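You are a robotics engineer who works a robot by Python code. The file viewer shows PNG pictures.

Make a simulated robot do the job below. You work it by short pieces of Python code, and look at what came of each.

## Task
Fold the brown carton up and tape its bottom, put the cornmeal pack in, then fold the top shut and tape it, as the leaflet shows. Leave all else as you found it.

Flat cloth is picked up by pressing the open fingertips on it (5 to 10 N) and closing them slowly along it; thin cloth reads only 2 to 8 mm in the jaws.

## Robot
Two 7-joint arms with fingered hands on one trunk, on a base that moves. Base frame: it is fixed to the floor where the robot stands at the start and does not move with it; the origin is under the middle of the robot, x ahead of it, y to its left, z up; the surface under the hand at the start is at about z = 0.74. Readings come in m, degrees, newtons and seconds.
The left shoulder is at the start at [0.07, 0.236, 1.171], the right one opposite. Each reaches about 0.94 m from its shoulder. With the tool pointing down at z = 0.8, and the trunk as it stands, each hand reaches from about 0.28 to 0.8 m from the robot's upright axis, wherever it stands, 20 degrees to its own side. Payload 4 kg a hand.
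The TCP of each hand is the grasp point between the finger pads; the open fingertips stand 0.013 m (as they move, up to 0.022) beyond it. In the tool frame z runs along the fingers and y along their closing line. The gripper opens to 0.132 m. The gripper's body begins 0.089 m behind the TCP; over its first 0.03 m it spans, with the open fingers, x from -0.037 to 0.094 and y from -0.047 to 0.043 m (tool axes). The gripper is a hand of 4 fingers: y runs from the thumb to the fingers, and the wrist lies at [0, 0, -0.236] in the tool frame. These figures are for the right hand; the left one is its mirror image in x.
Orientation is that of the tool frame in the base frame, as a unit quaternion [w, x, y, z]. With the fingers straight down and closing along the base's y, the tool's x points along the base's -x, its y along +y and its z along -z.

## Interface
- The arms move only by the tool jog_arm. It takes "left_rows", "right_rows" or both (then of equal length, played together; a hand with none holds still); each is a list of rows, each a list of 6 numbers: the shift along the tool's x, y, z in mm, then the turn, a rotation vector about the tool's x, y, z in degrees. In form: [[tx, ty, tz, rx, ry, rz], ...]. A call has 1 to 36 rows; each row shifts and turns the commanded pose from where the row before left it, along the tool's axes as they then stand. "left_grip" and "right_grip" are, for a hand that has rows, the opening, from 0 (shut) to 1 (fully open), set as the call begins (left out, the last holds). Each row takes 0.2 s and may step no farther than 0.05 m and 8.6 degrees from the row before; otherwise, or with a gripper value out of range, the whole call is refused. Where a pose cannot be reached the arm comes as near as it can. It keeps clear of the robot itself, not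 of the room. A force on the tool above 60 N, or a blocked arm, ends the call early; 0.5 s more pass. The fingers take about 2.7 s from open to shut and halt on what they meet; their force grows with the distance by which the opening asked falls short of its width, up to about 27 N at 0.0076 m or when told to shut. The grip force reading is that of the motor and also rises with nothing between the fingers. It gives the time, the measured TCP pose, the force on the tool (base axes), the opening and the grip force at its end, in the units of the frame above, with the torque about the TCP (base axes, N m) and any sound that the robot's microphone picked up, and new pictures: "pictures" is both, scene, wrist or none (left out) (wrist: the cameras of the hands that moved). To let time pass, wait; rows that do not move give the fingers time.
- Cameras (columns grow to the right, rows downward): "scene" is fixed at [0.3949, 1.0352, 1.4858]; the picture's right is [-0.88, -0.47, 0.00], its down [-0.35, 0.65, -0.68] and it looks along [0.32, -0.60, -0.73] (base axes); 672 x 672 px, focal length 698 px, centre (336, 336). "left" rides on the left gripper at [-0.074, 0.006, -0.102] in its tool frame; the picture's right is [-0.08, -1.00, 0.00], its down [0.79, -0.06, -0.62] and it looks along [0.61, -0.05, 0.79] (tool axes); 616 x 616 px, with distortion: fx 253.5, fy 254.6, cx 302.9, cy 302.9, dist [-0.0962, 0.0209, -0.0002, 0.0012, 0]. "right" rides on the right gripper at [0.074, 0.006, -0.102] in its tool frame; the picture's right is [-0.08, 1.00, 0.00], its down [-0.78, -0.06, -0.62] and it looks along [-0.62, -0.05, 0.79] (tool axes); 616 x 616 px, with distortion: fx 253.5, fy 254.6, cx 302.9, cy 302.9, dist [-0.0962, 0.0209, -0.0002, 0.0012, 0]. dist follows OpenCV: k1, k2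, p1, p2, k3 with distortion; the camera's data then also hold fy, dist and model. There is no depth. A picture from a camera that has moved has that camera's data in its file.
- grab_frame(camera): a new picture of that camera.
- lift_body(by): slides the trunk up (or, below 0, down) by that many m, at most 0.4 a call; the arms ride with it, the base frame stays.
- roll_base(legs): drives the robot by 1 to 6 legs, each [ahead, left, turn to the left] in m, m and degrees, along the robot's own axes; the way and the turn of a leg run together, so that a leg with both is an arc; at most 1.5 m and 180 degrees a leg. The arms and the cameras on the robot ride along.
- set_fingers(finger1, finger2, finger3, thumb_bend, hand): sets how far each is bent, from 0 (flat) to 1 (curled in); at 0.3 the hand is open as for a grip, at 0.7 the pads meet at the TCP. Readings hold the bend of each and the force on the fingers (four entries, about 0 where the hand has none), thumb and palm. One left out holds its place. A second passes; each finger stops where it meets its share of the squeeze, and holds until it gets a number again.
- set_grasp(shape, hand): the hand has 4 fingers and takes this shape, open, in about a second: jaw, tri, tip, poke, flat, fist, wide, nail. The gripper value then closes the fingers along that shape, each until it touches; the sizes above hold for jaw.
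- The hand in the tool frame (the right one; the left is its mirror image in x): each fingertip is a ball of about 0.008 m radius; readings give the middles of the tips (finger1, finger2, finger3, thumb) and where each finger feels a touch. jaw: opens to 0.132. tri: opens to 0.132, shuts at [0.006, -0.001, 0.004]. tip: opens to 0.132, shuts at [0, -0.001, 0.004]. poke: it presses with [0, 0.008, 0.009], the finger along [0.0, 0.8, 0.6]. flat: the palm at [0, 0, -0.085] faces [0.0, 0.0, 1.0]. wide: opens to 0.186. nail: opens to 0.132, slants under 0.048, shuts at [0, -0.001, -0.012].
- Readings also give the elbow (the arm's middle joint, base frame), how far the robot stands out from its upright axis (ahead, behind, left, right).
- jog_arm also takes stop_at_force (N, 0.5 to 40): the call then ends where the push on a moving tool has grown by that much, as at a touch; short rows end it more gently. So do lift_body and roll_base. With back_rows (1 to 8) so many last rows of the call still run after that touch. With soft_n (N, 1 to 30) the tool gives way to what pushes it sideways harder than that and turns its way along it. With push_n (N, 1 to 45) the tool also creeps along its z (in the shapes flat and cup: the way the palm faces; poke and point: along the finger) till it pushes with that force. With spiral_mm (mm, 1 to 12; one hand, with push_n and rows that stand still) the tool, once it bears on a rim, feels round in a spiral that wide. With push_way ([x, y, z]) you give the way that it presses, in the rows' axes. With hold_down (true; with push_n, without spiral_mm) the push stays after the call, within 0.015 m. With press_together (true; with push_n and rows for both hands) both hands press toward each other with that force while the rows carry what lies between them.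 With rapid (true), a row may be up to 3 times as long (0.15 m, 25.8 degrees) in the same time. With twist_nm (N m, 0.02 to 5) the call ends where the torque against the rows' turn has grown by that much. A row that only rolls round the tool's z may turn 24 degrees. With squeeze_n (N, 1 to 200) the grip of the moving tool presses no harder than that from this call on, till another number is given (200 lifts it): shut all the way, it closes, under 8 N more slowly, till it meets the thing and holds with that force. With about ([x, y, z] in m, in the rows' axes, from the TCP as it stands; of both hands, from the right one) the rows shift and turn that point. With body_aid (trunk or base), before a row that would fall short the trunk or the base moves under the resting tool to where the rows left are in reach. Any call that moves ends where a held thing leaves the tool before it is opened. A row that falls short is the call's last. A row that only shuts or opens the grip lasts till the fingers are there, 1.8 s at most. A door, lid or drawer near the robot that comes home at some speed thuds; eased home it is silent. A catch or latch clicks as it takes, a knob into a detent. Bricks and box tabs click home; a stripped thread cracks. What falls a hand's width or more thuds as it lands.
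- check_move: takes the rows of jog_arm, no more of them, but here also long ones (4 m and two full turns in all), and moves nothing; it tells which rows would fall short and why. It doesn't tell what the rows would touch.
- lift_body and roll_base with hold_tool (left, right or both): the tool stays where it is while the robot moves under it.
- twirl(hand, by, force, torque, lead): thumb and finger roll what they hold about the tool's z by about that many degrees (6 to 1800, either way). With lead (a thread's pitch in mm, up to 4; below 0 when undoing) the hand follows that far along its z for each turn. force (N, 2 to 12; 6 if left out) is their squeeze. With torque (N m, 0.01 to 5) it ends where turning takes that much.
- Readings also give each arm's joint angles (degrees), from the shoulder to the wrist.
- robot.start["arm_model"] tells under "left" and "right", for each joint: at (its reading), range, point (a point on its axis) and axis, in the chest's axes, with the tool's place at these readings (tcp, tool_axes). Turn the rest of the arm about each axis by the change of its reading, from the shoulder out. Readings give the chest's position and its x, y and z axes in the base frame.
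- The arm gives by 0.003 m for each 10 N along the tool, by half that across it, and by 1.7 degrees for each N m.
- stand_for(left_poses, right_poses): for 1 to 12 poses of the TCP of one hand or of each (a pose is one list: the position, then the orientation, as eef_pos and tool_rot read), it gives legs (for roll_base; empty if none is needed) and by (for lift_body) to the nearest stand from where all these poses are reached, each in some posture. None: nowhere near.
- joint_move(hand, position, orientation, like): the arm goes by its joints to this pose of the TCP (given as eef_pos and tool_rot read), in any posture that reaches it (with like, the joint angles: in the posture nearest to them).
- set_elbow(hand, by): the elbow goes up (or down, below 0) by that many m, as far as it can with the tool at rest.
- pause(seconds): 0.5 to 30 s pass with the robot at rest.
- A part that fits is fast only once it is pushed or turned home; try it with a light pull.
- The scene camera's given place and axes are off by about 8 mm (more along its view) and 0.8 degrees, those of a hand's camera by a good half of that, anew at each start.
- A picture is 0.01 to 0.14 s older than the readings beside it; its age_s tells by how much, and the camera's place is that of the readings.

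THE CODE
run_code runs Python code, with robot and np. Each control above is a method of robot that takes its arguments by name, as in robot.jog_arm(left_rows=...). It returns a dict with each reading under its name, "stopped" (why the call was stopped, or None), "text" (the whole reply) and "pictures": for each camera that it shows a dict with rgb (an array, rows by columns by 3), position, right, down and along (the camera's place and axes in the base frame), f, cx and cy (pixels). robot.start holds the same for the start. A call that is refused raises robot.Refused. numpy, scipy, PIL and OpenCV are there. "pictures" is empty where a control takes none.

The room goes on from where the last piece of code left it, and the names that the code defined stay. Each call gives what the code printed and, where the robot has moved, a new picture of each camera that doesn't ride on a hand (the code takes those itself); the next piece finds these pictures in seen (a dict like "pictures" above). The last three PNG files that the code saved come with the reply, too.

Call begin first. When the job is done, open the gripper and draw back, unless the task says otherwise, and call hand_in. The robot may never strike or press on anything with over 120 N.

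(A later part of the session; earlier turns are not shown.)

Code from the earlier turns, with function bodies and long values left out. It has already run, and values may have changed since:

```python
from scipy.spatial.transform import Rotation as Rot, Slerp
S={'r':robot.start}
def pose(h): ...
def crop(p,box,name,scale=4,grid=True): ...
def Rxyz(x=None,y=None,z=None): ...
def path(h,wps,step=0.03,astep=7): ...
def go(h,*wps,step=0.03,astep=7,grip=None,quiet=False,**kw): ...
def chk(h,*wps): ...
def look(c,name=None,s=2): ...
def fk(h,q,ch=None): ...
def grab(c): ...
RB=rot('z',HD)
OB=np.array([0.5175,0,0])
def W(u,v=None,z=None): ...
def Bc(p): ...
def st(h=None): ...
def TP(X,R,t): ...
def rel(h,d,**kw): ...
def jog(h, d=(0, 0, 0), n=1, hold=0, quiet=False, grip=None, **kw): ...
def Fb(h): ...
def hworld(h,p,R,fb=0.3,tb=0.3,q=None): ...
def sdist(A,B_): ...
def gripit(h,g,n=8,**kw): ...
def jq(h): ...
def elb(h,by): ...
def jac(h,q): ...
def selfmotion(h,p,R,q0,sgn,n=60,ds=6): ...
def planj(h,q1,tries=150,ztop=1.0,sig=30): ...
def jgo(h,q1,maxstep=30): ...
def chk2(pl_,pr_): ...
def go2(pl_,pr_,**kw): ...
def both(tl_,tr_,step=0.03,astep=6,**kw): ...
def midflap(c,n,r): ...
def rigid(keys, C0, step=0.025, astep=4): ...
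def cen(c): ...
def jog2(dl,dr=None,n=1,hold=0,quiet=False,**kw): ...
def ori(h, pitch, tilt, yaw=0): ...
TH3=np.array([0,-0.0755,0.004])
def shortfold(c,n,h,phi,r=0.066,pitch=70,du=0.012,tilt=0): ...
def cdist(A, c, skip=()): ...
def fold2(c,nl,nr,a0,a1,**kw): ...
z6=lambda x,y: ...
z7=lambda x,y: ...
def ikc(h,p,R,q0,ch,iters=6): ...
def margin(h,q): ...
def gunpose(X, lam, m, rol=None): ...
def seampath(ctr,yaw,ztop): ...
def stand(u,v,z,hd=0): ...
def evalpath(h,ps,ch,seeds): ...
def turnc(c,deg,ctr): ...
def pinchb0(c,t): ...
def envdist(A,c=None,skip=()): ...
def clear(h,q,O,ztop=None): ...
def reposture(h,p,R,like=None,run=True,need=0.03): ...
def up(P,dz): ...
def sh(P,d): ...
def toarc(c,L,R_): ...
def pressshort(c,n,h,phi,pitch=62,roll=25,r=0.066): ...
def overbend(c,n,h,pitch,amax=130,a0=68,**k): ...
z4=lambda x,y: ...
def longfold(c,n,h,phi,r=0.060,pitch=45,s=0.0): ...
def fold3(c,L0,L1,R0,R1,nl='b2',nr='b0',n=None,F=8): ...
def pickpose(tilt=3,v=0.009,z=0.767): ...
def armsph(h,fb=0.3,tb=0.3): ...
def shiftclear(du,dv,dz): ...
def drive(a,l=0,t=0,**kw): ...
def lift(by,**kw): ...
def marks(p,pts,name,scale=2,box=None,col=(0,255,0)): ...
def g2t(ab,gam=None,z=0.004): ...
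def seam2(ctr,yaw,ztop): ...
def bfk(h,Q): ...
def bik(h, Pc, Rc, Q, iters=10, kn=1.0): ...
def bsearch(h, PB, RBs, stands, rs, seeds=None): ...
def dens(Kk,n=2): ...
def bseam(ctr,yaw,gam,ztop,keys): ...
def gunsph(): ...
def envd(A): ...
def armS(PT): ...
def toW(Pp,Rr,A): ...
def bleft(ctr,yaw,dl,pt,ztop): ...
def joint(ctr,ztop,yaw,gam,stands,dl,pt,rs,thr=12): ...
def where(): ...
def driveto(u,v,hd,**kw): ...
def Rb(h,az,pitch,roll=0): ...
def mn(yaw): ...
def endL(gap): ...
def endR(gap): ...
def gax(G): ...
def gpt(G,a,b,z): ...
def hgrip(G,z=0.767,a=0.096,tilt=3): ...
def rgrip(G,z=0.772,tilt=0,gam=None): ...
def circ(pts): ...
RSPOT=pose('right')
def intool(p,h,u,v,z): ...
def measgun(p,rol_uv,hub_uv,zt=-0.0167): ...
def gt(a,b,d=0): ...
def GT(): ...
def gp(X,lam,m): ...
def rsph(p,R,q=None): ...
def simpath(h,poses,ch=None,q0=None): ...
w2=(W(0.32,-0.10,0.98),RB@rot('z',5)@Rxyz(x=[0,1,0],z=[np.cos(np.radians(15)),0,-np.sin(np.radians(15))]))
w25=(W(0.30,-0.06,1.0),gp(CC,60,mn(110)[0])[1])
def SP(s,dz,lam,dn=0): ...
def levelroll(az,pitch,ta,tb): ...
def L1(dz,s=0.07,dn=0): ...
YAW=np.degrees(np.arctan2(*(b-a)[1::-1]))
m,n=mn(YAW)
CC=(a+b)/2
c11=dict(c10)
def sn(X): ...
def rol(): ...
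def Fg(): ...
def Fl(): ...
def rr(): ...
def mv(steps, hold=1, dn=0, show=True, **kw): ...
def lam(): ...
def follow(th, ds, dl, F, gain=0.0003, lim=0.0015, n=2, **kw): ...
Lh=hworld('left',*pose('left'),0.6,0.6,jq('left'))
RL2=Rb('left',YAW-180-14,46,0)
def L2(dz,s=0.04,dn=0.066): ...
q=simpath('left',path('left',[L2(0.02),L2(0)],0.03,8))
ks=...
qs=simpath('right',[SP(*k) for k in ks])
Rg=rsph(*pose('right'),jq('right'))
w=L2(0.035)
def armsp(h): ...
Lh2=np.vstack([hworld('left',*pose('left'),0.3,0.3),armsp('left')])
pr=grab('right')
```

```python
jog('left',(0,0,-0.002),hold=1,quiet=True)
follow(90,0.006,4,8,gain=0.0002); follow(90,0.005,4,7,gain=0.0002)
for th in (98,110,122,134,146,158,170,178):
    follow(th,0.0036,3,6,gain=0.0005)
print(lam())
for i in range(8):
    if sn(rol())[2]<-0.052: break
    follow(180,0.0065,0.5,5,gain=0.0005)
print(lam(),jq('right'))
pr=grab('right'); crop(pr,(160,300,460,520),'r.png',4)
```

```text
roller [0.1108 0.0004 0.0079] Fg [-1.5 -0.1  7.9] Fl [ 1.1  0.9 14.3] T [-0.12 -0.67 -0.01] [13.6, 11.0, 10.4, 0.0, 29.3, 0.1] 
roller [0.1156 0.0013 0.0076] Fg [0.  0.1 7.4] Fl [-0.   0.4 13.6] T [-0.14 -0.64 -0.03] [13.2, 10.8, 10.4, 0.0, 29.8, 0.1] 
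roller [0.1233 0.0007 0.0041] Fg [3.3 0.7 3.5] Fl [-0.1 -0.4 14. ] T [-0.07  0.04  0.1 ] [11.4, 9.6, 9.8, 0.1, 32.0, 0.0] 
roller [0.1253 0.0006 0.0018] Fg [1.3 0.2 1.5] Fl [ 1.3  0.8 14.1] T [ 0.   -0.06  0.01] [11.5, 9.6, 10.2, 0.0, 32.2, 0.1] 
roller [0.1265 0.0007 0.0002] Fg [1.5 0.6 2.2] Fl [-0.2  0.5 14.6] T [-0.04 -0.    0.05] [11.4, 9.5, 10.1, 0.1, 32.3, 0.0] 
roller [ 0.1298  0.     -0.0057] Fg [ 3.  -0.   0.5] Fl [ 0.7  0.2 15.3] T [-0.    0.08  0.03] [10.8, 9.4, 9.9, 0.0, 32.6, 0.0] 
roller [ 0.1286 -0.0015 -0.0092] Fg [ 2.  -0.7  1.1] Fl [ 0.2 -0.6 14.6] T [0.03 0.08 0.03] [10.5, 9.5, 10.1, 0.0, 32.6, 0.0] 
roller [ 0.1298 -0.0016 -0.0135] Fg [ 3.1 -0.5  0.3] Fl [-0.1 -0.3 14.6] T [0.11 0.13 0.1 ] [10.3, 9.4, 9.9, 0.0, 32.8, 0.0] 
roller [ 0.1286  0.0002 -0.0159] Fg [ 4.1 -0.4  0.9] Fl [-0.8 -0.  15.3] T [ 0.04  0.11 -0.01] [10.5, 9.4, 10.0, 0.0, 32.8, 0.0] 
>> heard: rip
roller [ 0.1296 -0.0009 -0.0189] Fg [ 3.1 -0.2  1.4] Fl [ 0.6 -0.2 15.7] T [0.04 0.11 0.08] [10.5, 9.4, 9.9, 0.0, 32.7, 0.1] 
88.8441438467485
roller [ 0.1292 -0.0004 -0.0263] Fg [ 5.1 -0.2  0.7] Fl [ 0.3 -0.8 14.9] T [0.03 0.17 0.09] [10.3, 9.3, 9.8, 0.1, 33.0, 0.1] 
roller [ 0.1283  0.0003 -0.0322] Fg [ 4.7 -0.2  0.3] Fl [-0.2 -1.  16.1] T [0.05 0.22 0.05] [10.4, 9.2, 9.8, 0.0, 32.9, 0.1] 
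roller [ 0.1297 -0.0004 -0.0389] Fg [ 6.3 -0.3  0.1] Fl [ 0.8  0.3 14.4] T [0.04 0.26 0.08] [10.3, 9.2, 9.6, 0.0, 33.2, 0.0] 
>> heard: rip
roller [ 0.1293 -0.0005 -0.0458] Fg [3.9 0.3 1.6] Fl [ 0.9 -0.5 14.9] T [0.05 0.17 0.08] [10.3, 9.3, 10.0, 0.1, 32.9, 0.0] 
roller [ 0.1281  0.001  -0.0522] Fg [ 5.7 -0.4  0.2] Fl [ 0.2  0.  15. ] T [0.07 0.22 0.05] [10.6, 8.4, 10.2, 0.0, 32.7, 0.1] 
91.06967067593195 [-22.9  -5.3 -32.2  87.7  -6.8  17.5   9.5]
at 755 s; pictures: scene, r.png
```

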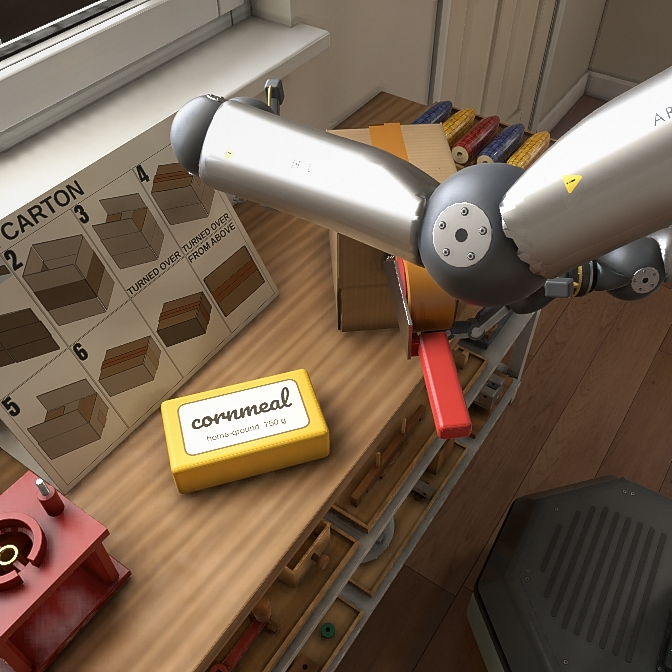

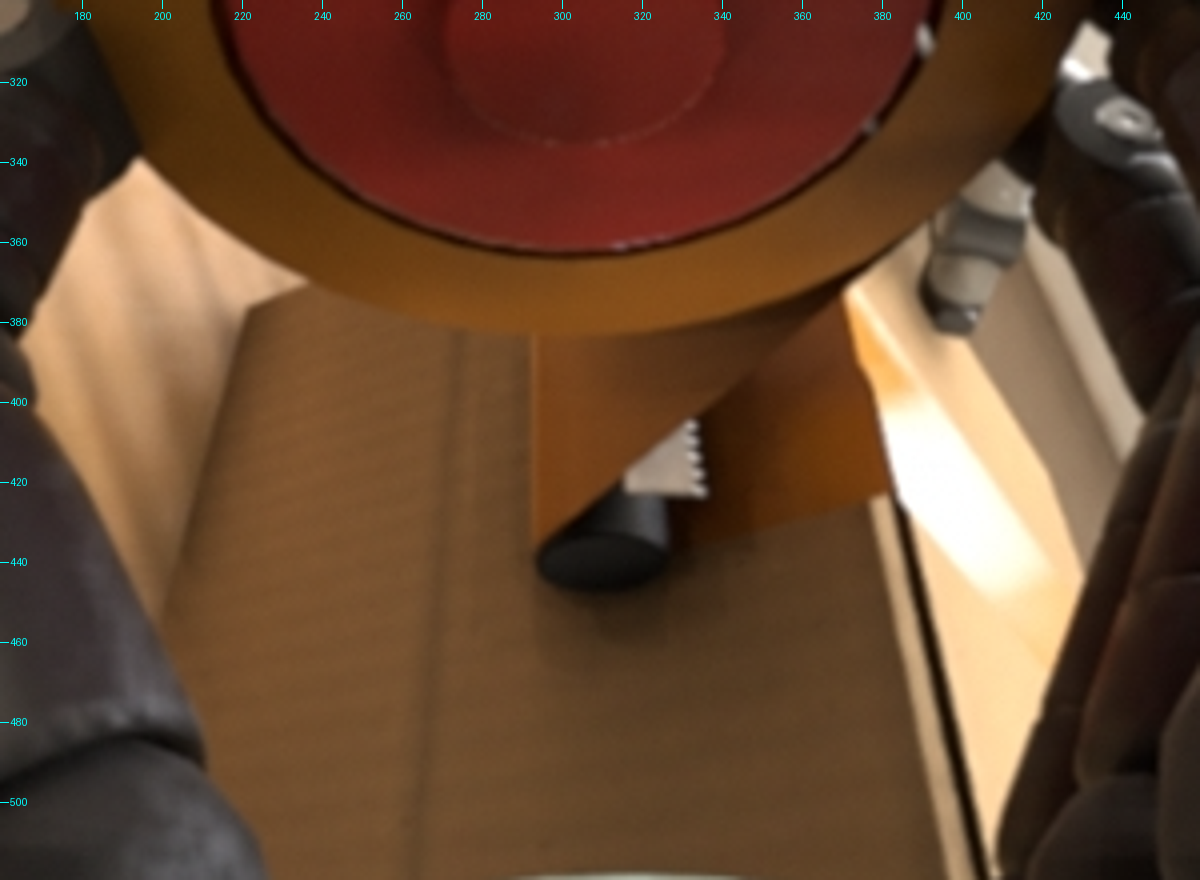

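```python
follow(180,0.005,0,5,gain=0.0005); follow(180,0.004,-3,5,gain=0.0005)
HEARD=[]
while lam()>44:
    r=follow(180,0.0,-5,4,gain=0.0003,lim=0.001); print('   lam',round(lam(),1),[l for l in r['text'].split('\n') if 'heard' in l])
    if r['stopped'] or any('heard' in l and 'rip' not in l for l in r['text'].split('\n')): break
pr=grab('right'); crop(pr,(160,300,460,520),'r.png',4); pl=look('left','l.png',1)
```

```text
roller [ 0.128  -0.0013 -0.0569] Fg [4.7 0.8 0.3] Fl [-0.7  1.3 16.1] T [0.02 0.17 0.08] [10.6, 8.4, 10.1, 0.0, 32.7, 0.0] 
roller [ 0.1286 -0.0003 -0.0608] Fg [ 5.1 -0.5  1.3] Fl [-1.   1.  14.9] T [0.07 0.2  0.05] [10.5, 8.4, 10.2, 0.0, 32.7, 0.1] 
roller [ 0.1284 -0.0013 -0.0611] Fg [3.3 0.7 0.5] Fl [ 1.   0.9 15.2] T [0.02 0.21 0.05] [10.3, 8.4, 10.4, 0.0, 32.7, 0.1] 
   lam 83.4 []
roller [ 0.1286 -0.0009 -0.0611] Fg [3.6 1.  0.2] Fl [-0.6  0.6 14.9] T [0.07 0.17 0.04] [10.0, 8.4, 10.5, 0.1, 32.6, 0.0] 
   lam 78.3 []
roller [ 0.1282  0.0008 -0.0616] Fg [ 4.8 -1.5 -0.2] Fl [-0.5  2.1 15.2] T [0.08 0.27 0.  ] [10.1, 8.4, 10.6, 0.0, 32.8, 0.0] 
   lam 73.2 []
roller [ 0.1282 -0.0021 -0.0615] Fg [3.8 0.2 0.4] Fl [-0.6  0.2 13.8] T [0.01 0.32 0.04] [9.9, 8.3, 10.8, 0.0, 32.8, 0.1] 
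   lam 68.2 []
roller [ 0.1293  0.0008 -0.0607] Fg [ 4.3  0.2 -0.1] Fl [-0.2 -0.  14.3] T [ 0.07  0.3  -0.05] [9.9, 8.4, 10.8, 0.0, 32.6, 0.0] 
   lam 63.2 []
roller [ 0.1287 -0.0006 -0.0607] Fg [ 3.4 -1.1  0.9] Fl [-0.   0.4 15.3] T [0.1  0.25 0.01] [9.8, 8.5, 10.6, 0.0, 31.5, 0.0] 
   lam 58.2 []
roller [ 0.1284 -0.0013 -0.0608] Fg [ 2.8 -0.4  0.3] Fl [ 0.4 -0.  15.7] T [ 0.05  0.31 -0.04] [9.7, 8.5, 10.8, 0.1, 31.7, 0.1] 
   lam 53.3 []
roller [ 0.1289 -0.0014 -0.0611] Fg [ 3.5 -0.1 -0.5] Fl [ 0.9 -0.1 14.7] T [ 0.06  0.38 -0.05] [9.4, 8.4, 10.9, 0.1, 31.9, 0.0] 
   lam 48.0 []
>> heard: snap
roller [ 0.1285 -0.0013 -0.0611] Fg [ 5.1 -0.2  0.4] Fl [-0.5 -0.5 15.6] T [ 0.05  0.41 -0.09] [9.4, 8.4, 10.9, 0.0, 32.6, 0.0] 
   lam 43.0 ['heard: snap']
at 764 s; pictures: scene, r.png, l.png
```

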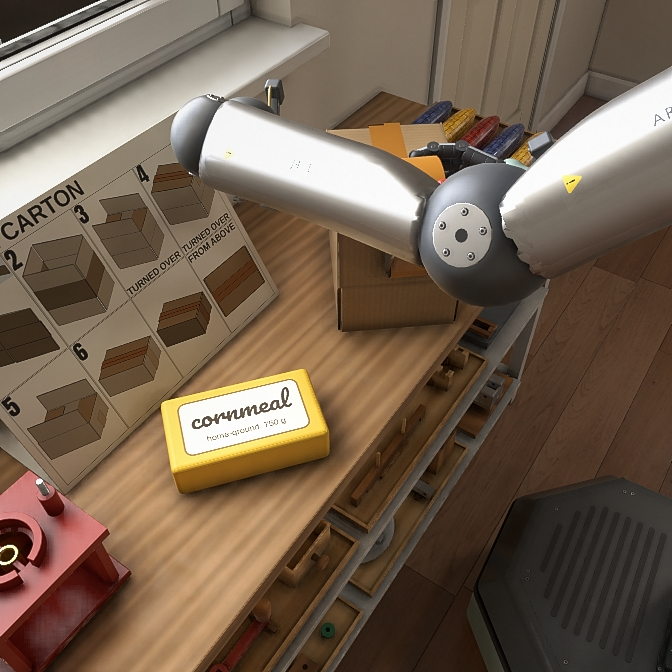

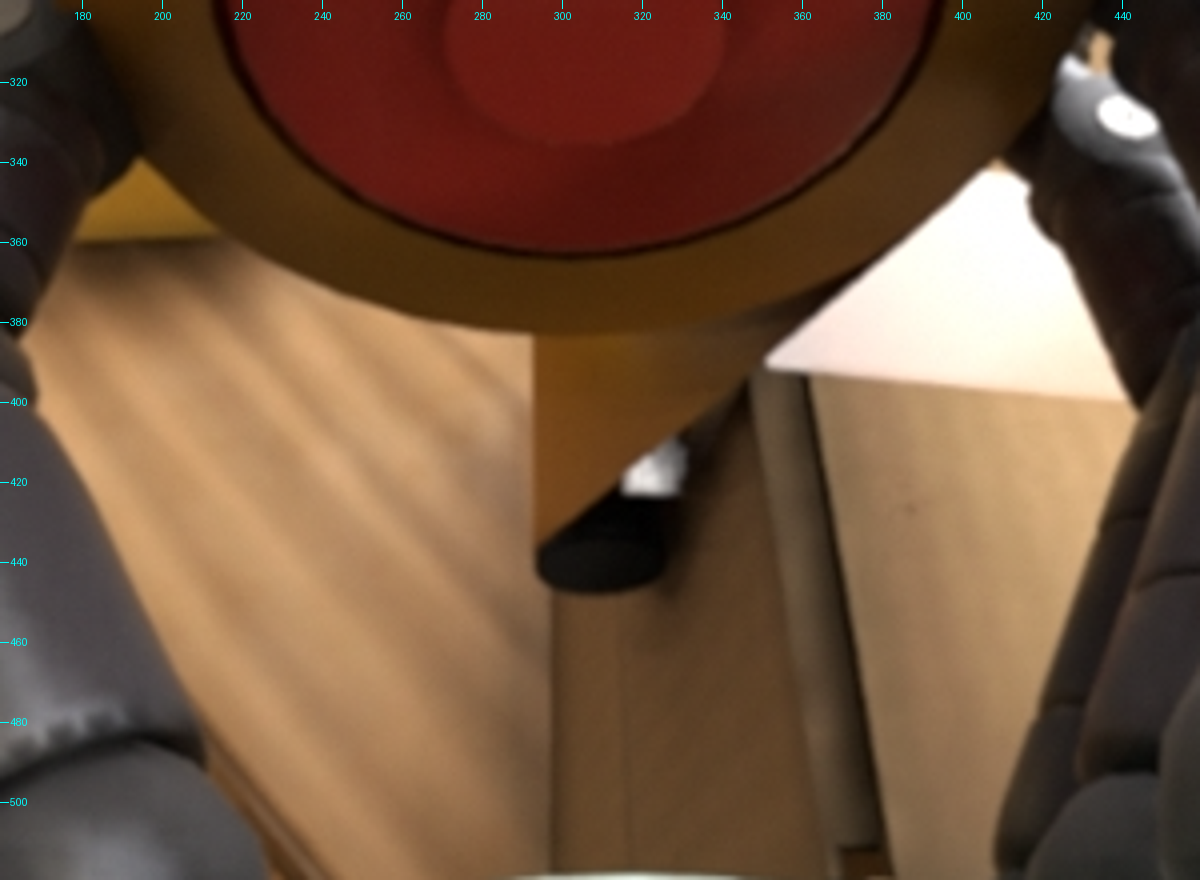

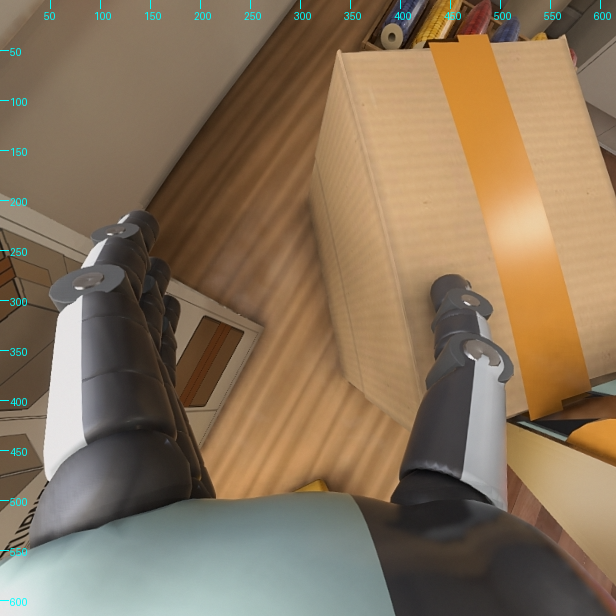

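```python
mv([(0.004,0,0)]*3)
mv([(0.004,0,5)]*6)
pr=grab('right'); crop(pr,(160,300,460,520),'r.png',4)
```

```text
roller [ 0.1358 -0.0001 -0.0596] Fg [-0.7 -0.4  0.5] Fl [ 0.3  0.6 15. ] T [ 0.03 -0.07  0.  ] [10.7, 9.1, 11.4, 0.0, 30.3, 0.0] 
roller [ 0.1613 -0.0027 -0.0603] Fg [-0.3  0.1 -1. ] Fl [-0.4 -0.  14.3] T [ 0.05 -0.05  0.02] [10.5, 8.8, 11.1, 0.0, 31.2, 0.1]
at 767 s; pictures: scene, r.png
```

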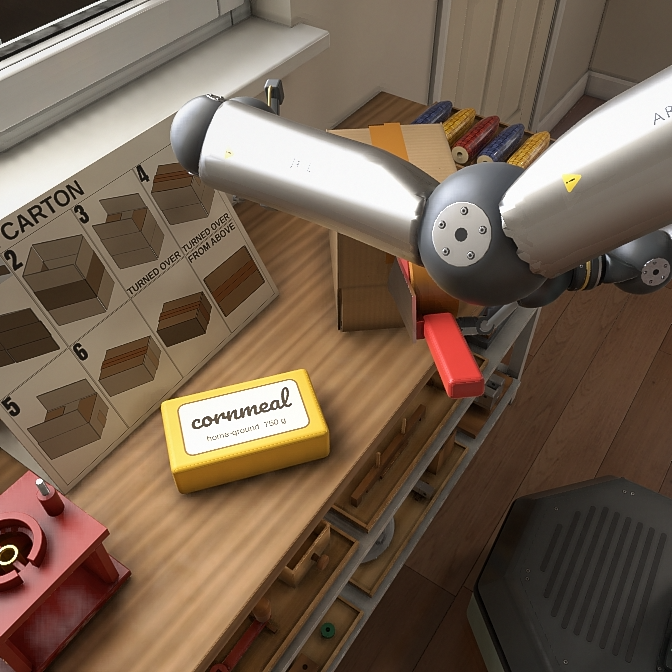

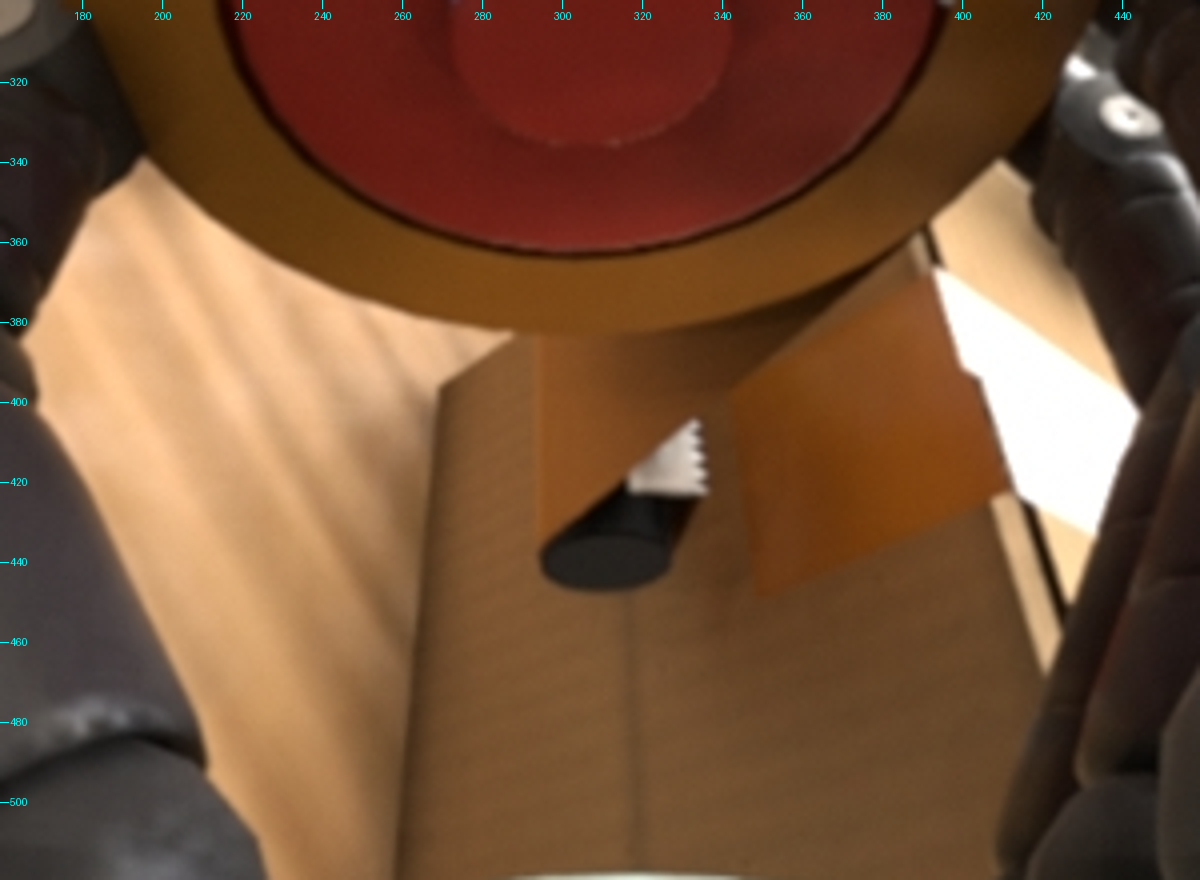

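```python
jog('left',(0,0,0.045),n=5,hold=1,quiet=True)
Rg=rsph(*pose('right'),jq('right'))
wl=(W(0.16,0.62,1.06),Rb('left',-55,35))
ps_=path('left',[wl],0.04,8)
print([(sdist(Rg,hworld('left',p_,R_,0.3,0.3,q))[0],envdist(hworld('left',p_,R_,0.3,0.3,q),c11)[0],round(mg)) for (p_,R_),(q,mg) in zip(ps_,simpath('left',ps_))])
go('left',wl)
Lh=np.vstack([hworld('left',*pose('left'),0.3,0.3),armsp('left')])
wps=[SP(0.16,0.05,65),SP(-0.05,0.06,55,dn=-0.05),w25,w2]
ps_=path('right',wps,0.05,12)
for (p_,R_),(q,mg) in zip(ps_,simpath('right',ps_)): print(Bc(p_).round(3),q.round(),round(mg),envdist(rsph(p_,R_,q),c11),sdist(rsph(p_,R_,q),Lh)[0])
chk('right',*wps)
pl=look('left','l.png',2)
```

```text
[(0.115, 0.044, 18), (0.1, 0.056, 22), (0.09, 0.07, 25), (0.086, 0.093, 29), (0.091, 0.122, 31), (0.102, 0.153, 34), (0.117, 0.147, 37)]
left B [0.1585 0.6188 1.0605] z [ 0.47 -0.67 -0.57] y [0.82 0.58 0.01] F [0.9 0.1 0.1] w 0.1319 gf 0.0 ff [0.0, 0.1, 0.0, 0.0, 0.0, 0.1]
[-0.003  0.46   0.999] [-23.  -2. -40.  99.   2.   9.  33.] 21 (0.019, 'w3', 64) 0.102
[0.    0.457 1.04 ] [-22.   2. -45. 106.   8.   3.  38.] 25 (0.026, 'w3', 64) 0.099
[0.003 0.453 1.08 ] [-19.   5. -49. 113.  13.  -4.  41.] 28 (0.053, 'b3', 64) 0.099
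[0.024 0.411 1.084] [-16.  12. -47. 117.  14.  -6.  50.] 27 (0.043, 'w3', 63) 0.117
[0.045 0.369 1.088] [-14.  19. -45. 120.  13.  -7.  59.] 24 (0.045, 'b0', 63) 0.142
[0.066 0.327 1.092] [-13.  25. -41. 122.  12.  -7.  68.] 22 (0.047, 'b0', 63) 0.164
[0.086 0.285 1.096] [-11.  32. -38. 123.  10.  -6.  78.] 21 (0.049, 'b0', 63) 0.19
[0.107 0.243 1.1  ] [-11.  38. -34. 122.   9.  -4.  87.] 22 (0.052, 'b0', 63) 0.22
[0.131 0.205 1.088] [-10.  41. -32. 119.  10.  -1.  91.] 25 (0.04, 'b0', 63) 0.234
[0.155 0.167 1.075] [ -9.  43. -29. 114.  10.   2.  94.] 30 (0.03, 'w1', 64) 0.256
[0.179 0.13  1.063] [ -8.  44. -28. 110.  11.   5.  96.] 34 (0.049, 'b1', 64) 0.283
[0.203 0.092 1.05 ] [ -7.  44. -26. 104.  11.   8.  98.] 40 (0.071, 'w1', 61) 0.315
[0.228 0.054 1.038] [ -5.  44. -25.  98.  10.  11. 100.] 46 (0.08, 'b1', 31) 0.351
[0.252 0.016 1.025] [ -2.  44. -23.  91.   9.  14. 101.] 53 (0.099, 'w1', 32) 0.39
[ 0.276 -0.022  1.013] [  1.  42. -23.  83.   8.  18. 102.] 61 (0.109, 'tray', 63) 0.431
[ 0.3  -0.06  1.  ] [  5.  41. -22.  74.   7.  22. 102.] 64 (0.097, 'tray', 63) 0.473
[ 0.303 -0.067  0.997] [  6.  43. -24.  76.   7.  17.  94.] 66 (0.103, 'tray', 63) 0.472
[ 0.307 -0.073  0.993] [  7.  45. -26.  78.   8.  12.  87.] 66 (0.096, 'b1', 56) 0.479
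[ 0.31 -0.08  0.99] [  8.  47. -28.  79.   9.   7.  79.] 65 (0.087, 'w1', 56) 0.493
[ 0.313 -0.087  0.987] [  9.  48. -31.  80.  10.   2.  71.] 64 (0.094, 'w1', 56) 0.514
[ 0.317 -0.093  0.983] [ 10.  49. -33.  81.  12.  -3.  63.] 63 (0.1, 'wall', 63) 0.54
[ 0.32 -0.1   0.98] [ 11.  49. -35.  81.  14.  -7.  54.] 63 (0.087, 'tray', 55) 0.571
9 rows: every row is in reach
right fingertips at the last pose, as now bent (base frame): [[0.843, -0.114, 1.031], [0.844, -0.137, 1.034], [0.841, -0.16, 1.028], [0.812, -0.136, 0.921]]
at 772 s; pictures: scene, l.png
```

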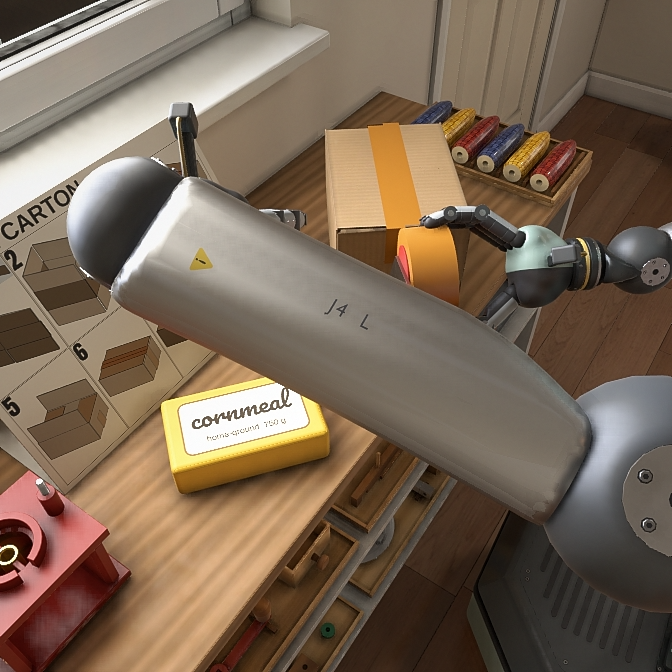

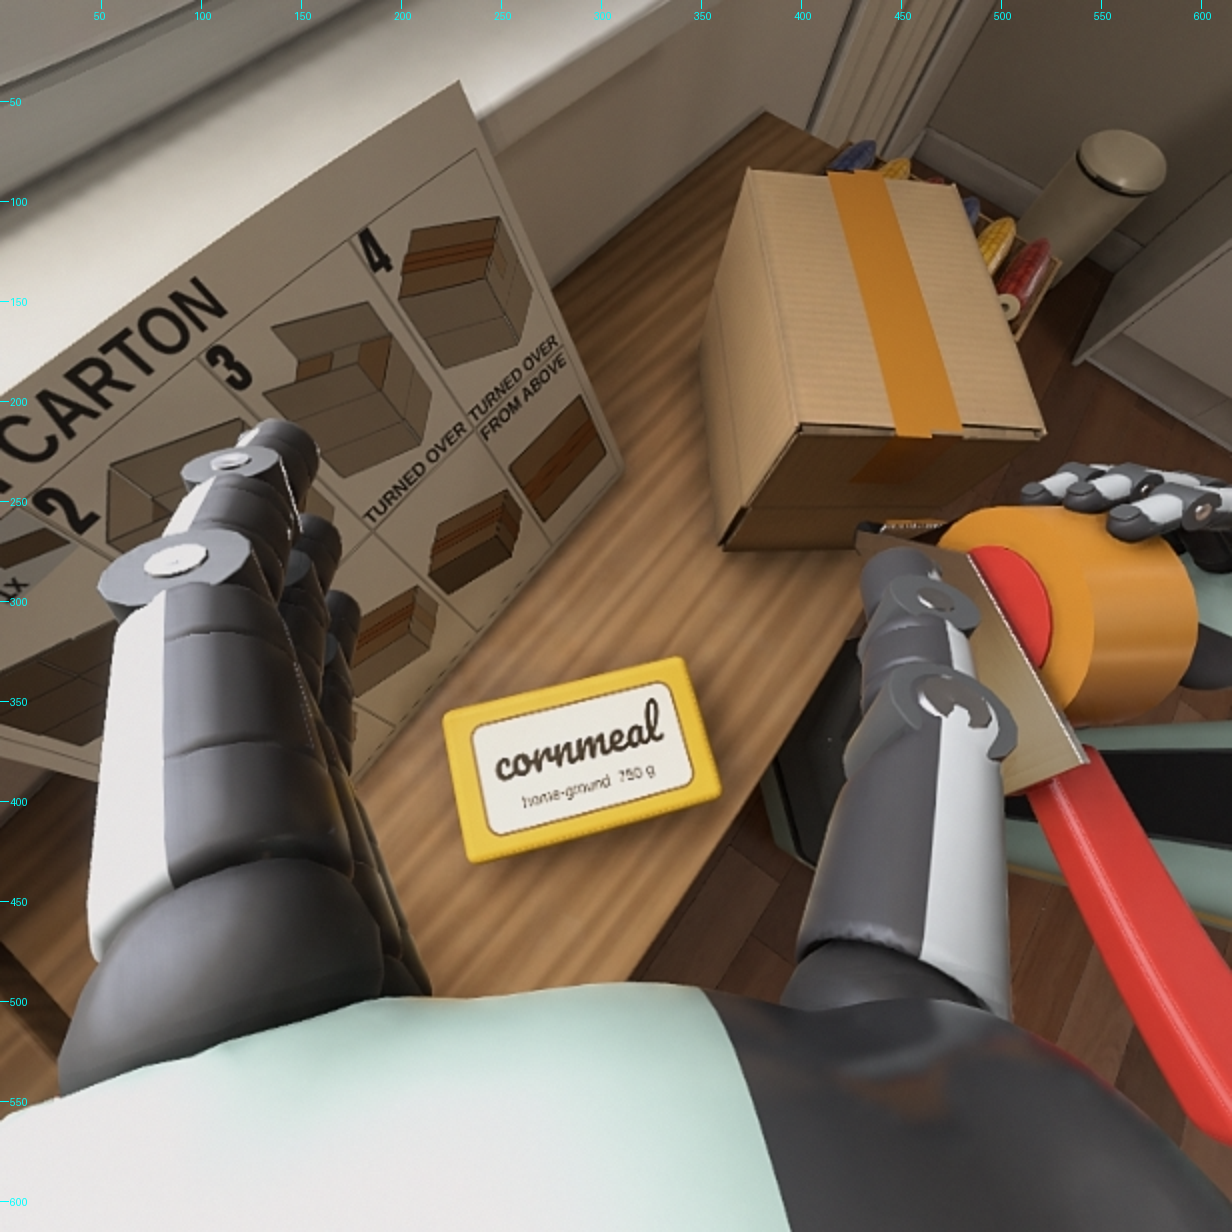

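```python
go('right',SP(0.165,0.05,65),SP(-0.10,0.065,55,dn=-0.06),step=0.025,astep=6)
go('right',w25,w2,step=0.025,astep=6); print(jq('right'))
wflat=(W(0.283,-0.045,0.99),RSPOT[1])
ps_=path('right',[wflat],0.05,12)
for (p_,R_),(q,mg) in zip(ps_,simpath('right',ps_)): print(Bc(p_).round(3),q.round(),round(mg),envdist(rsph(p_,R_,q),c11))
r=chk('right',wflat)
if 'every row' in r['text']: go('right',wflat,step=0.025,astep=6); print(jq('right'))
pr=look('right','r.png',1)
```

```text
right B [0.1306 0.1989 1.1058] z [ 0.78  0.63 -0.  ] y [ 0.56 -0.7   0.45] F [-0.4  0.6 -4.4] w 0.0922 gf 26.3 ff [10.5, 8.8, 11.4, 0.0, 30.6, 0.1]
right B [ 0.3188 -0.1008  0.9788] z [ 0.96  0.08 -0.25] y [0.25 0.02 0.97] F [-0.9  0.5 -4. ] w 0.0921 gf 27.0 ff [10.6, 8.5, 10.6, 0.0, 31.7, 0.0]
[ 2.6 34.9 -8.7 82.5 -1.9 -6.  36.2]
[ 0.314 -0.093  0.98 ] [  5.  39. -10.  88. -11. -21.  43.] 56 (0.095, 'tray', 55)
[ 0.309 -0.085  0.982] [ 10.  41. -10.  90. -24. -32.  52.] 54 (0.093, 'w1', 56)
[ 0.303 -0.077  0.984] [ 18.  41. -11.  88. -42. -41.  62.] 42 (0.074, 'w1', 56)
[ 0.298 -0.069  0.985] [ 29.  39. -13.  81. -61. -47.  73.] 23 (0.057, 'w0', 56)
[ 0.293 -0.061  0.987] [ 44.  40. -27.  70. -75. -44.  87.] 9 (0.042, 'w0', 56)
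[ 0.288 -0.053  0.988] [ 60.  37. -47.  56. -83. -34.  94.] 1 (0.035, 'w0', 56)
[ 0.283 -0.045  0.99 ] [ 75.  28. -69.  32. -84. -19.  92.] -9 (0.04, 'w0', 56)
4 rows: every row is in reach
right fingertips at the last pose, as now bent (base frame): [[0.848, -0.058, 0.985], [0.85, -0.081, 0.985], [0.842, -0.104, 0.986], [0.733, -0.075, 0.987]]
right B [ 0.2831 -0.0443  0.9928] z [ 0. -0. -1.] y [1.   0.06 0.  ] F [ 0.5 -0.5 -4. ] w 0.0921 gf 27.1 ff [11.9, 9.6, 11.0, 0.0, 30.2, 0.0]
[ 75.9  29.7 -74.1  36.1 -84.6 -14.4  94.7]
at 786 s; pictures: scene, r.png
```

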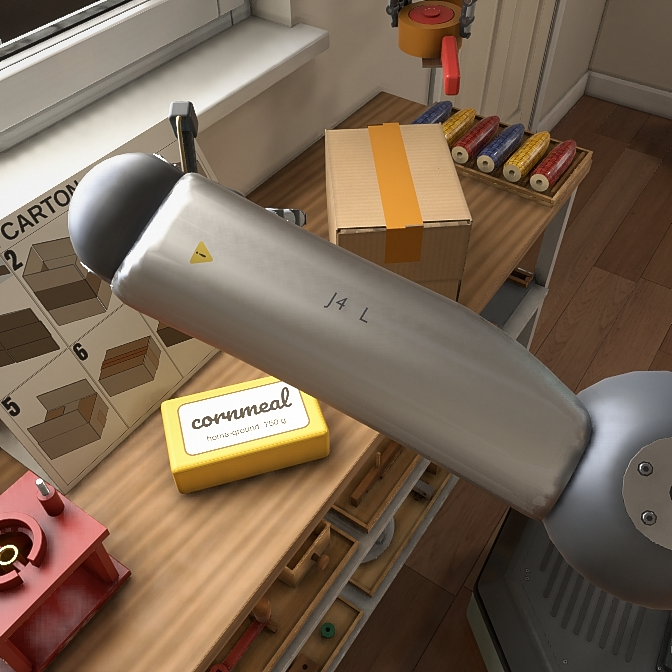

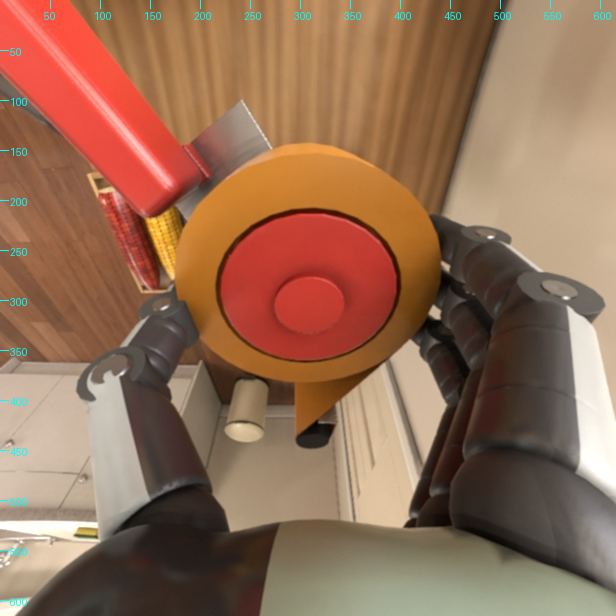

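```python
rel('left',(-0.09,0,0.05),quiet=True)
print(shiftclear(0.065,0,-0.15) if False else '')
driveto(-0.337,0.273,3.1)
lift(-0.14)
st()
R0=RSPOT[1]
wps=[(W(0.365,-0.02,0.83),R0),(RSPOT[0]+RB@[-0.004,-0.002,0.03],R0),(RSPOT[0]+RB@[-0.002,0,0.004],R0)]
ps_=path('right',wps,0.02,12)
for (p_,R_),(q,mg) in zip(ps_,simpath('right',ps_)): print(Bc(p_).round(3),q.round(),round(mg),envdist(rsph(p_,R_,q),c11,skip=('bench','tray')))
r=chk('right',*wps)
```

```text
base at [-0.407  0.273] hd 4.0 chest z 1.4054
base [-0.3367  0.2734  0.    ] -3.5
base at [-0.337  0.273] hd 3.1 chest z 1.4055
chest [-0.3308  0.2734  1.266 ]
left B [0.1448 0.6116 0.9708] z [ 0.46 -0.67 -0.58] y [0.83 0.56 0.  ] F [1.1 0.  0.1] w 0.1319 gf 0.1 ff [0.0, 0.0, 0.1, 0.0, 0.1, 0.0]
right B [ 0.3468 -0.0578  0.8521] z [ 0. -0. -1.] y [1.   0.04 0.  ] F [-0.1 -0.4 -4.7] w 0.0921 gf 26.8 ff [11.9, 9.7, 11.1, 0.1, 30.4, 0.0]
[ 0.353 -0.045  0.845] [ 80.  26. -91.  34. -80.  -1.  98.] 4 (0.041, 'sill', 41)
[ 0.359 -0.033  0.837] [  84.   23. -107.   35.  -73.   12.  105.] 11 (0.034, 'sill', 41)
[ 0.365 -0.02   0.83 ] [  85.   20. -118.   35.  -68.   21.  110.] 16 (0.028, 'sill', 41)
[ 0.37  -0.005  0.823] [  85.   17. -123.   33.  -66.   25.  113.] 18 (0.022, 'sill', 37)
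[0.374 0.01  0.816] [  85.   13. -127.   29.  -63.   29.  115.] 20 (0.01, 'sill', 37)
[0.379 0.024 0.809] [  83.    9. -133.   26.  -61.   34.  118.] 14 (-0.001, 'sill', 36)
[0.38  0.025 0.796] [  82.    8. -137.   23.  -57.   38.  121.] 10 (0.0, 'sill', 36)
[0.381 0.026 0.783] [  80.    6. -142.   21.  -53.   42.  124.] 5 (0.002, 'sill', 39)
3 rows: every row is in reach
right fingertips at the last pose, as now bent (base frame): [[0.956, 0.002, 0.777], [0.957, -0.021, 0.777], [0.95, -0.043, 0.778], [0.841, -0.014, 0.778]]
at 792 s; pictures: scene
```

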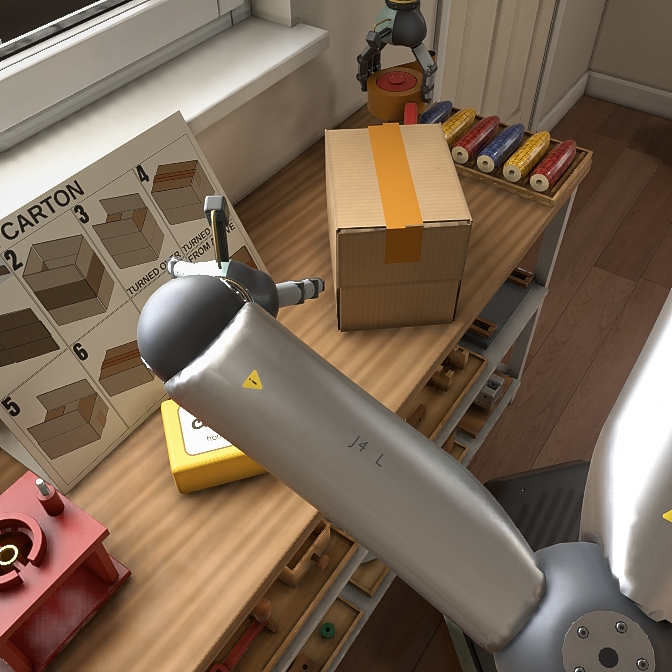

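```python
PS=(W(0.379,0.027,0.7796),R0)
go('right',wps[0],sh(PS,(-0.003,-0.002,0.028)),step=0.015,stop_at_force=8)
go('right',sh(PS,(0,0,0.005)),step=0.006,stop_at_force=4)
for i in range(8):
    if Fb('right')[2]>-0.3: break
    jog('right',(0,0,-0.0015),hold=2,quiet=True); print(Bc(pose('right')[0]).round(4),Fb('right').round(1),S['r']['right_torque'])
print(jq('right'))
if Fb('right')[2]>-1.0:
    PARK=pose('right'); gripit('right',0.97,n=5)
pr=look('right','r.png',1)
```

```text
right B [0.3776 0.026  0.8047] z [ 0.   -0.01 -1.  ] y [1.   0.06 0.  ] F [-0.2  0.1 -5. ] w 0.0921 gf 26.9 ff [11.7, 9.3, 10.9, 0.0, 29.7, 0.1]
  off by 0.0035 0.5
right B [0.3776 0.0276 0.7871] z [ 0. -0. -1.] y [1.   0.06 0.  ] F [-0.   0.2 -3.8] w 0.0921 gf 27.3 ff [11.6, 9.3, 10.9, 0.0, 29.6, 0.0]
[0.3803 0.027  0.7845] [-0.1  0.6 -4.3] [-0.06, -0.01, 0.02]
[0.3799 0.0259 0.7834] [-0.  -0.6 -4.8] [-0.02, -0.03, -0.01]
[0.3787 0.0272 0.7818] [ 0.1  1.  -3.4] [0.01, -0.07, -0.01]
[0.3776 0.0262 0.7802] [-0.8 -1.5 -1.1] [-0.01, -0.04, 0.0]
[0.3776 0.0262 0.7801] [-1.5  0.1  3. ] [0.04, -0.03, 0.05]
[  78.2    5.8 -135.6   16.3  -58.8   38.8  116.8]
right B [0.3772 0.0261 0.7801] z [ 0.  0. -1.] y [1.   0.06 0.  ] F [-1.1 -0.1  0.1] w 0.127 gf 0.0 ff [0.0, 0.0, 0.0, 0.0, 0.0, 0.0]
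at 805 s; pictures: scene, r.png
```

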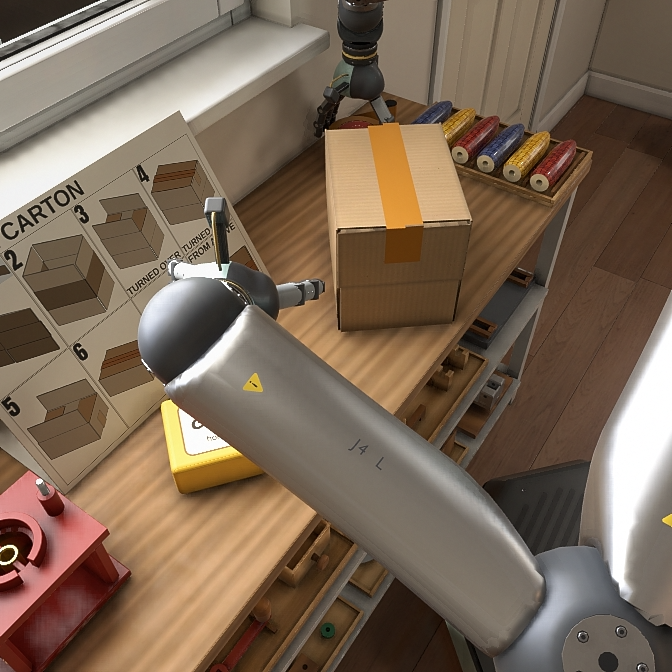

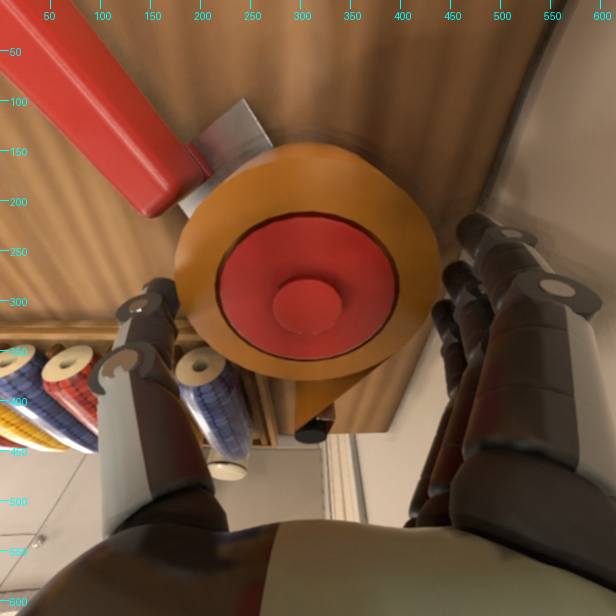

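```python
rel('right',(-0.004,-0.002,0.035),step=0.012,quiet=True); rel('right',(-0.045,-0.03,0.04))
print(jq('right'))
rs=np.random.RandomState(3); N=6000
r0=rs.uniform(-170,170,N); sg=rs.choice([-1,1],N)
stands=np.c_[rs.uniform(-0.5,-0.33,N),rs.uniform(0.15,0.5,N),rs.uniform(1.05,1.45,N),rs.uniform(-20,20,N)]
tt=np.array([0,0,0.125,0.25,0.375,0.5,0.625,0.75,0.875,1,1]); zz=np.array([0.856]+[0.905]*9+[0.815])
rolls=r0[:,None]+sg[:,None]*180*tt[None]
Rm=Rot.from_euler('ZX',np.c_[np.full(rolls.size,YAW-180),rolls.ravel()],degrees=True).as_matrix().reshape(N,-1,3,3)@Rxyz(x=[0,0,-1],z=[1,0,0])
Pm=np.tile(np.c_[np.tile((CC+m*0.133)[:2],(len(zz),1)),zz],(N,1,1))
Ql,Ml,PTl=bsearch('left',Pm,Rm,stands,rs); sc=Ml.min(1)
endcam=np.cos(np.radians(rolls[:,-1])); ok=(endcam>-0.3)&(np.cos(np.radians(r0))>-0.9)
for i in np.argsort(-(sc*ok))[:16]: print(round(sc[i]),round(r0[i]),sg[i],stands[i].round(2),Ql[i,0].round(),Ql[i,5].round(),Ql[i,-1].round(),PTl[i,-1,3].round(2))
print(jq('left'))
```

```text
right B [ 0.3274 -0.0073  0.8539] z [ 0.01 -0.   -1.  ] y [1.   0.05 0.01] F [ 0.3  0.1 -0.6] w 0.127 gf 0.2 ff [0.0, 0.0, 0.1, 0.0, 0.1, 0.0]
  off by 0.0037 0.4
[  88.    32.2 -106.9   58.4  -73.2    7.6  117.6]
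54 -104 -1 [-0.49  0.27  1.36 -6.29] [  14.   44.  -68.   73.   30.   37. -115.] [  4.  47. -47.  86.  11.  33. -36.] [  4.  32. -35.  63.  -9.  46.  36.] [-0.33  0.65  1.06]
52 -108 -1 [-0.47  0.23  1.29 11.74] [  28.   41.  -72.   80.    9.   35. -117.] [ 19.  42. -52.  89.  -9.  29. -35.] [ 16.  29. -42.  69. -25.  39.  36.] [-0.37  0.64  1.  ]
52 -138 -1 [-0.47  0.17  1.26  8.47] [ 31.  51. -76.  83.  18.  37. -78.] [ 21.  54. -55.  92.   1.  33.   5.] [ 15.  40. -44.  75. -16.  42.  77.] [-0.38  0.63  1.  ]
51 -149 -1 [-0.47  0.32  1.36 -6.8 ] [ 15.  41. -72.  75.  32.  32. -73.] [  4.  44. -50.  89.  13.  28.   5.] [  2.  28. -36.  66.  -6.  42.  79.] [-0.32  0.69  1.05]
51 -154 -1 [-0.43  0.28  1.37 -7.97] [  3.  45. -61.  79.  29.  37. -73.] [ -8.  47. -41.  92.  12.  33.   8.] [ -6.  31. -31.  69.  -8.  46.  81.] [-0.31  0.67  1.07]
51 -124 -1 [-0.38  0.24  1.34 14.08] [  15.   41.  -66.   82.    4.   38. -114.] [  6.  42. -48.  93. -12.  32. -30.] [  6.  29. -41.  70. -27.  42.  42.] [-0.35  0.64  1.03]
51 -111 -1 [-0.35  0.23  1.37  7.37] [  16.   46.  -81.   80.   30.   40. -114.] [  5.  51. -61.  93.  12.  36. -34.] [  2.  36. -49.  71.  -6.  48.  41.] [-0.31  0.66  1.08]
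51 77 1 [-0.48  0.18  1.35  0.49] [  8.  42. -43.  69.  -5.  48.  45.] [ 14.  52. -59.  80.  16.  41. -28.] [  20.   38.  -73.   53.   33.   52. -107.] [-0.3   0.6   1.08]
51 75 1 [-0.48  0.25  1.29 13.18] [ 18.  28. -41.  75. -26.  31.  36.] [ 27.  39. -61.  86.  -4.  28. -35.] [  33.   31.  -81.   66.   16.   38. -116.] [-0.34  0.68  1.03]
49 -112 -1 [-0.48  0.19  1.36 -0.88] [  12.   43.  -53.   68.    8.   48. -117.] [  2.  43. -31.  80. -12.  41. -38.] [ 10.  31. -29.  51. -32.  52.  30.] [-0.33  0.59  1.06]
49 -94 -1 [-0.48  0.22  1.3  13.07] [  37.   38.  -85.   73.   19.   36. -123.] [ 28.  41. -62.  84.  -3.  31. -45.] [ 22.  28. -49.  63. -21.  42.  26.] [-0.37  0.64  1.01]
49 -128 -1 [-0.48  0.22  1.33 -3.92] [ 19.  51. -76.  77.  35.  37. -84.] [  8.  55. -54.  89.  18.  34.  -4.] [  4.  40. -41.  69.  -1.  47.  70.] [-0.34  0.65  1.05]
48 73 1 [-0.42  0.35  1.39 -8.36] [ -9.  28. -31.  78.  -7.  36.  31.] [ -4.  40. -50.  90.  16.  29. -43.] [   7.   31.  -67.   63.   33.   40. -121.] [-0.25  0.72  1.08]
48 -128 -1 [-0.49  0.29  1.29  1.89] [  14.   41.  -54.   86.    3.   28. -105.] [  6.  39. -36.  95. -12.  21. -21.] [  5.  27. -29.  76. -25.  31.  53.] [-0.38  0.68  0.98]
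47 -132 -1 [-0.42  0.16  1.31  8.01] [ 33.  52. -93.  79.  37.  39. -77.] [ 22.  58. -70.  91.  17.  38.   3.] [ 13.  44. -54.  73.  -0.  49.  78.] [-0.34  0.63  1.05]
47 -153 -1 [-0.45  0.16  1.34  7.05] [ 18.  44. -60.  69.   6.  49. -76.] [  8.  45. -38.  80. -16.  42.   2.] [ 14.  31. -36.  52. -36.  53.  70.] [-0.33  0.57  1.06]
[ -7.1  61.   15.1 111.2 -66.9  13.8 136. ]
at 807 s; pictures: scene
```

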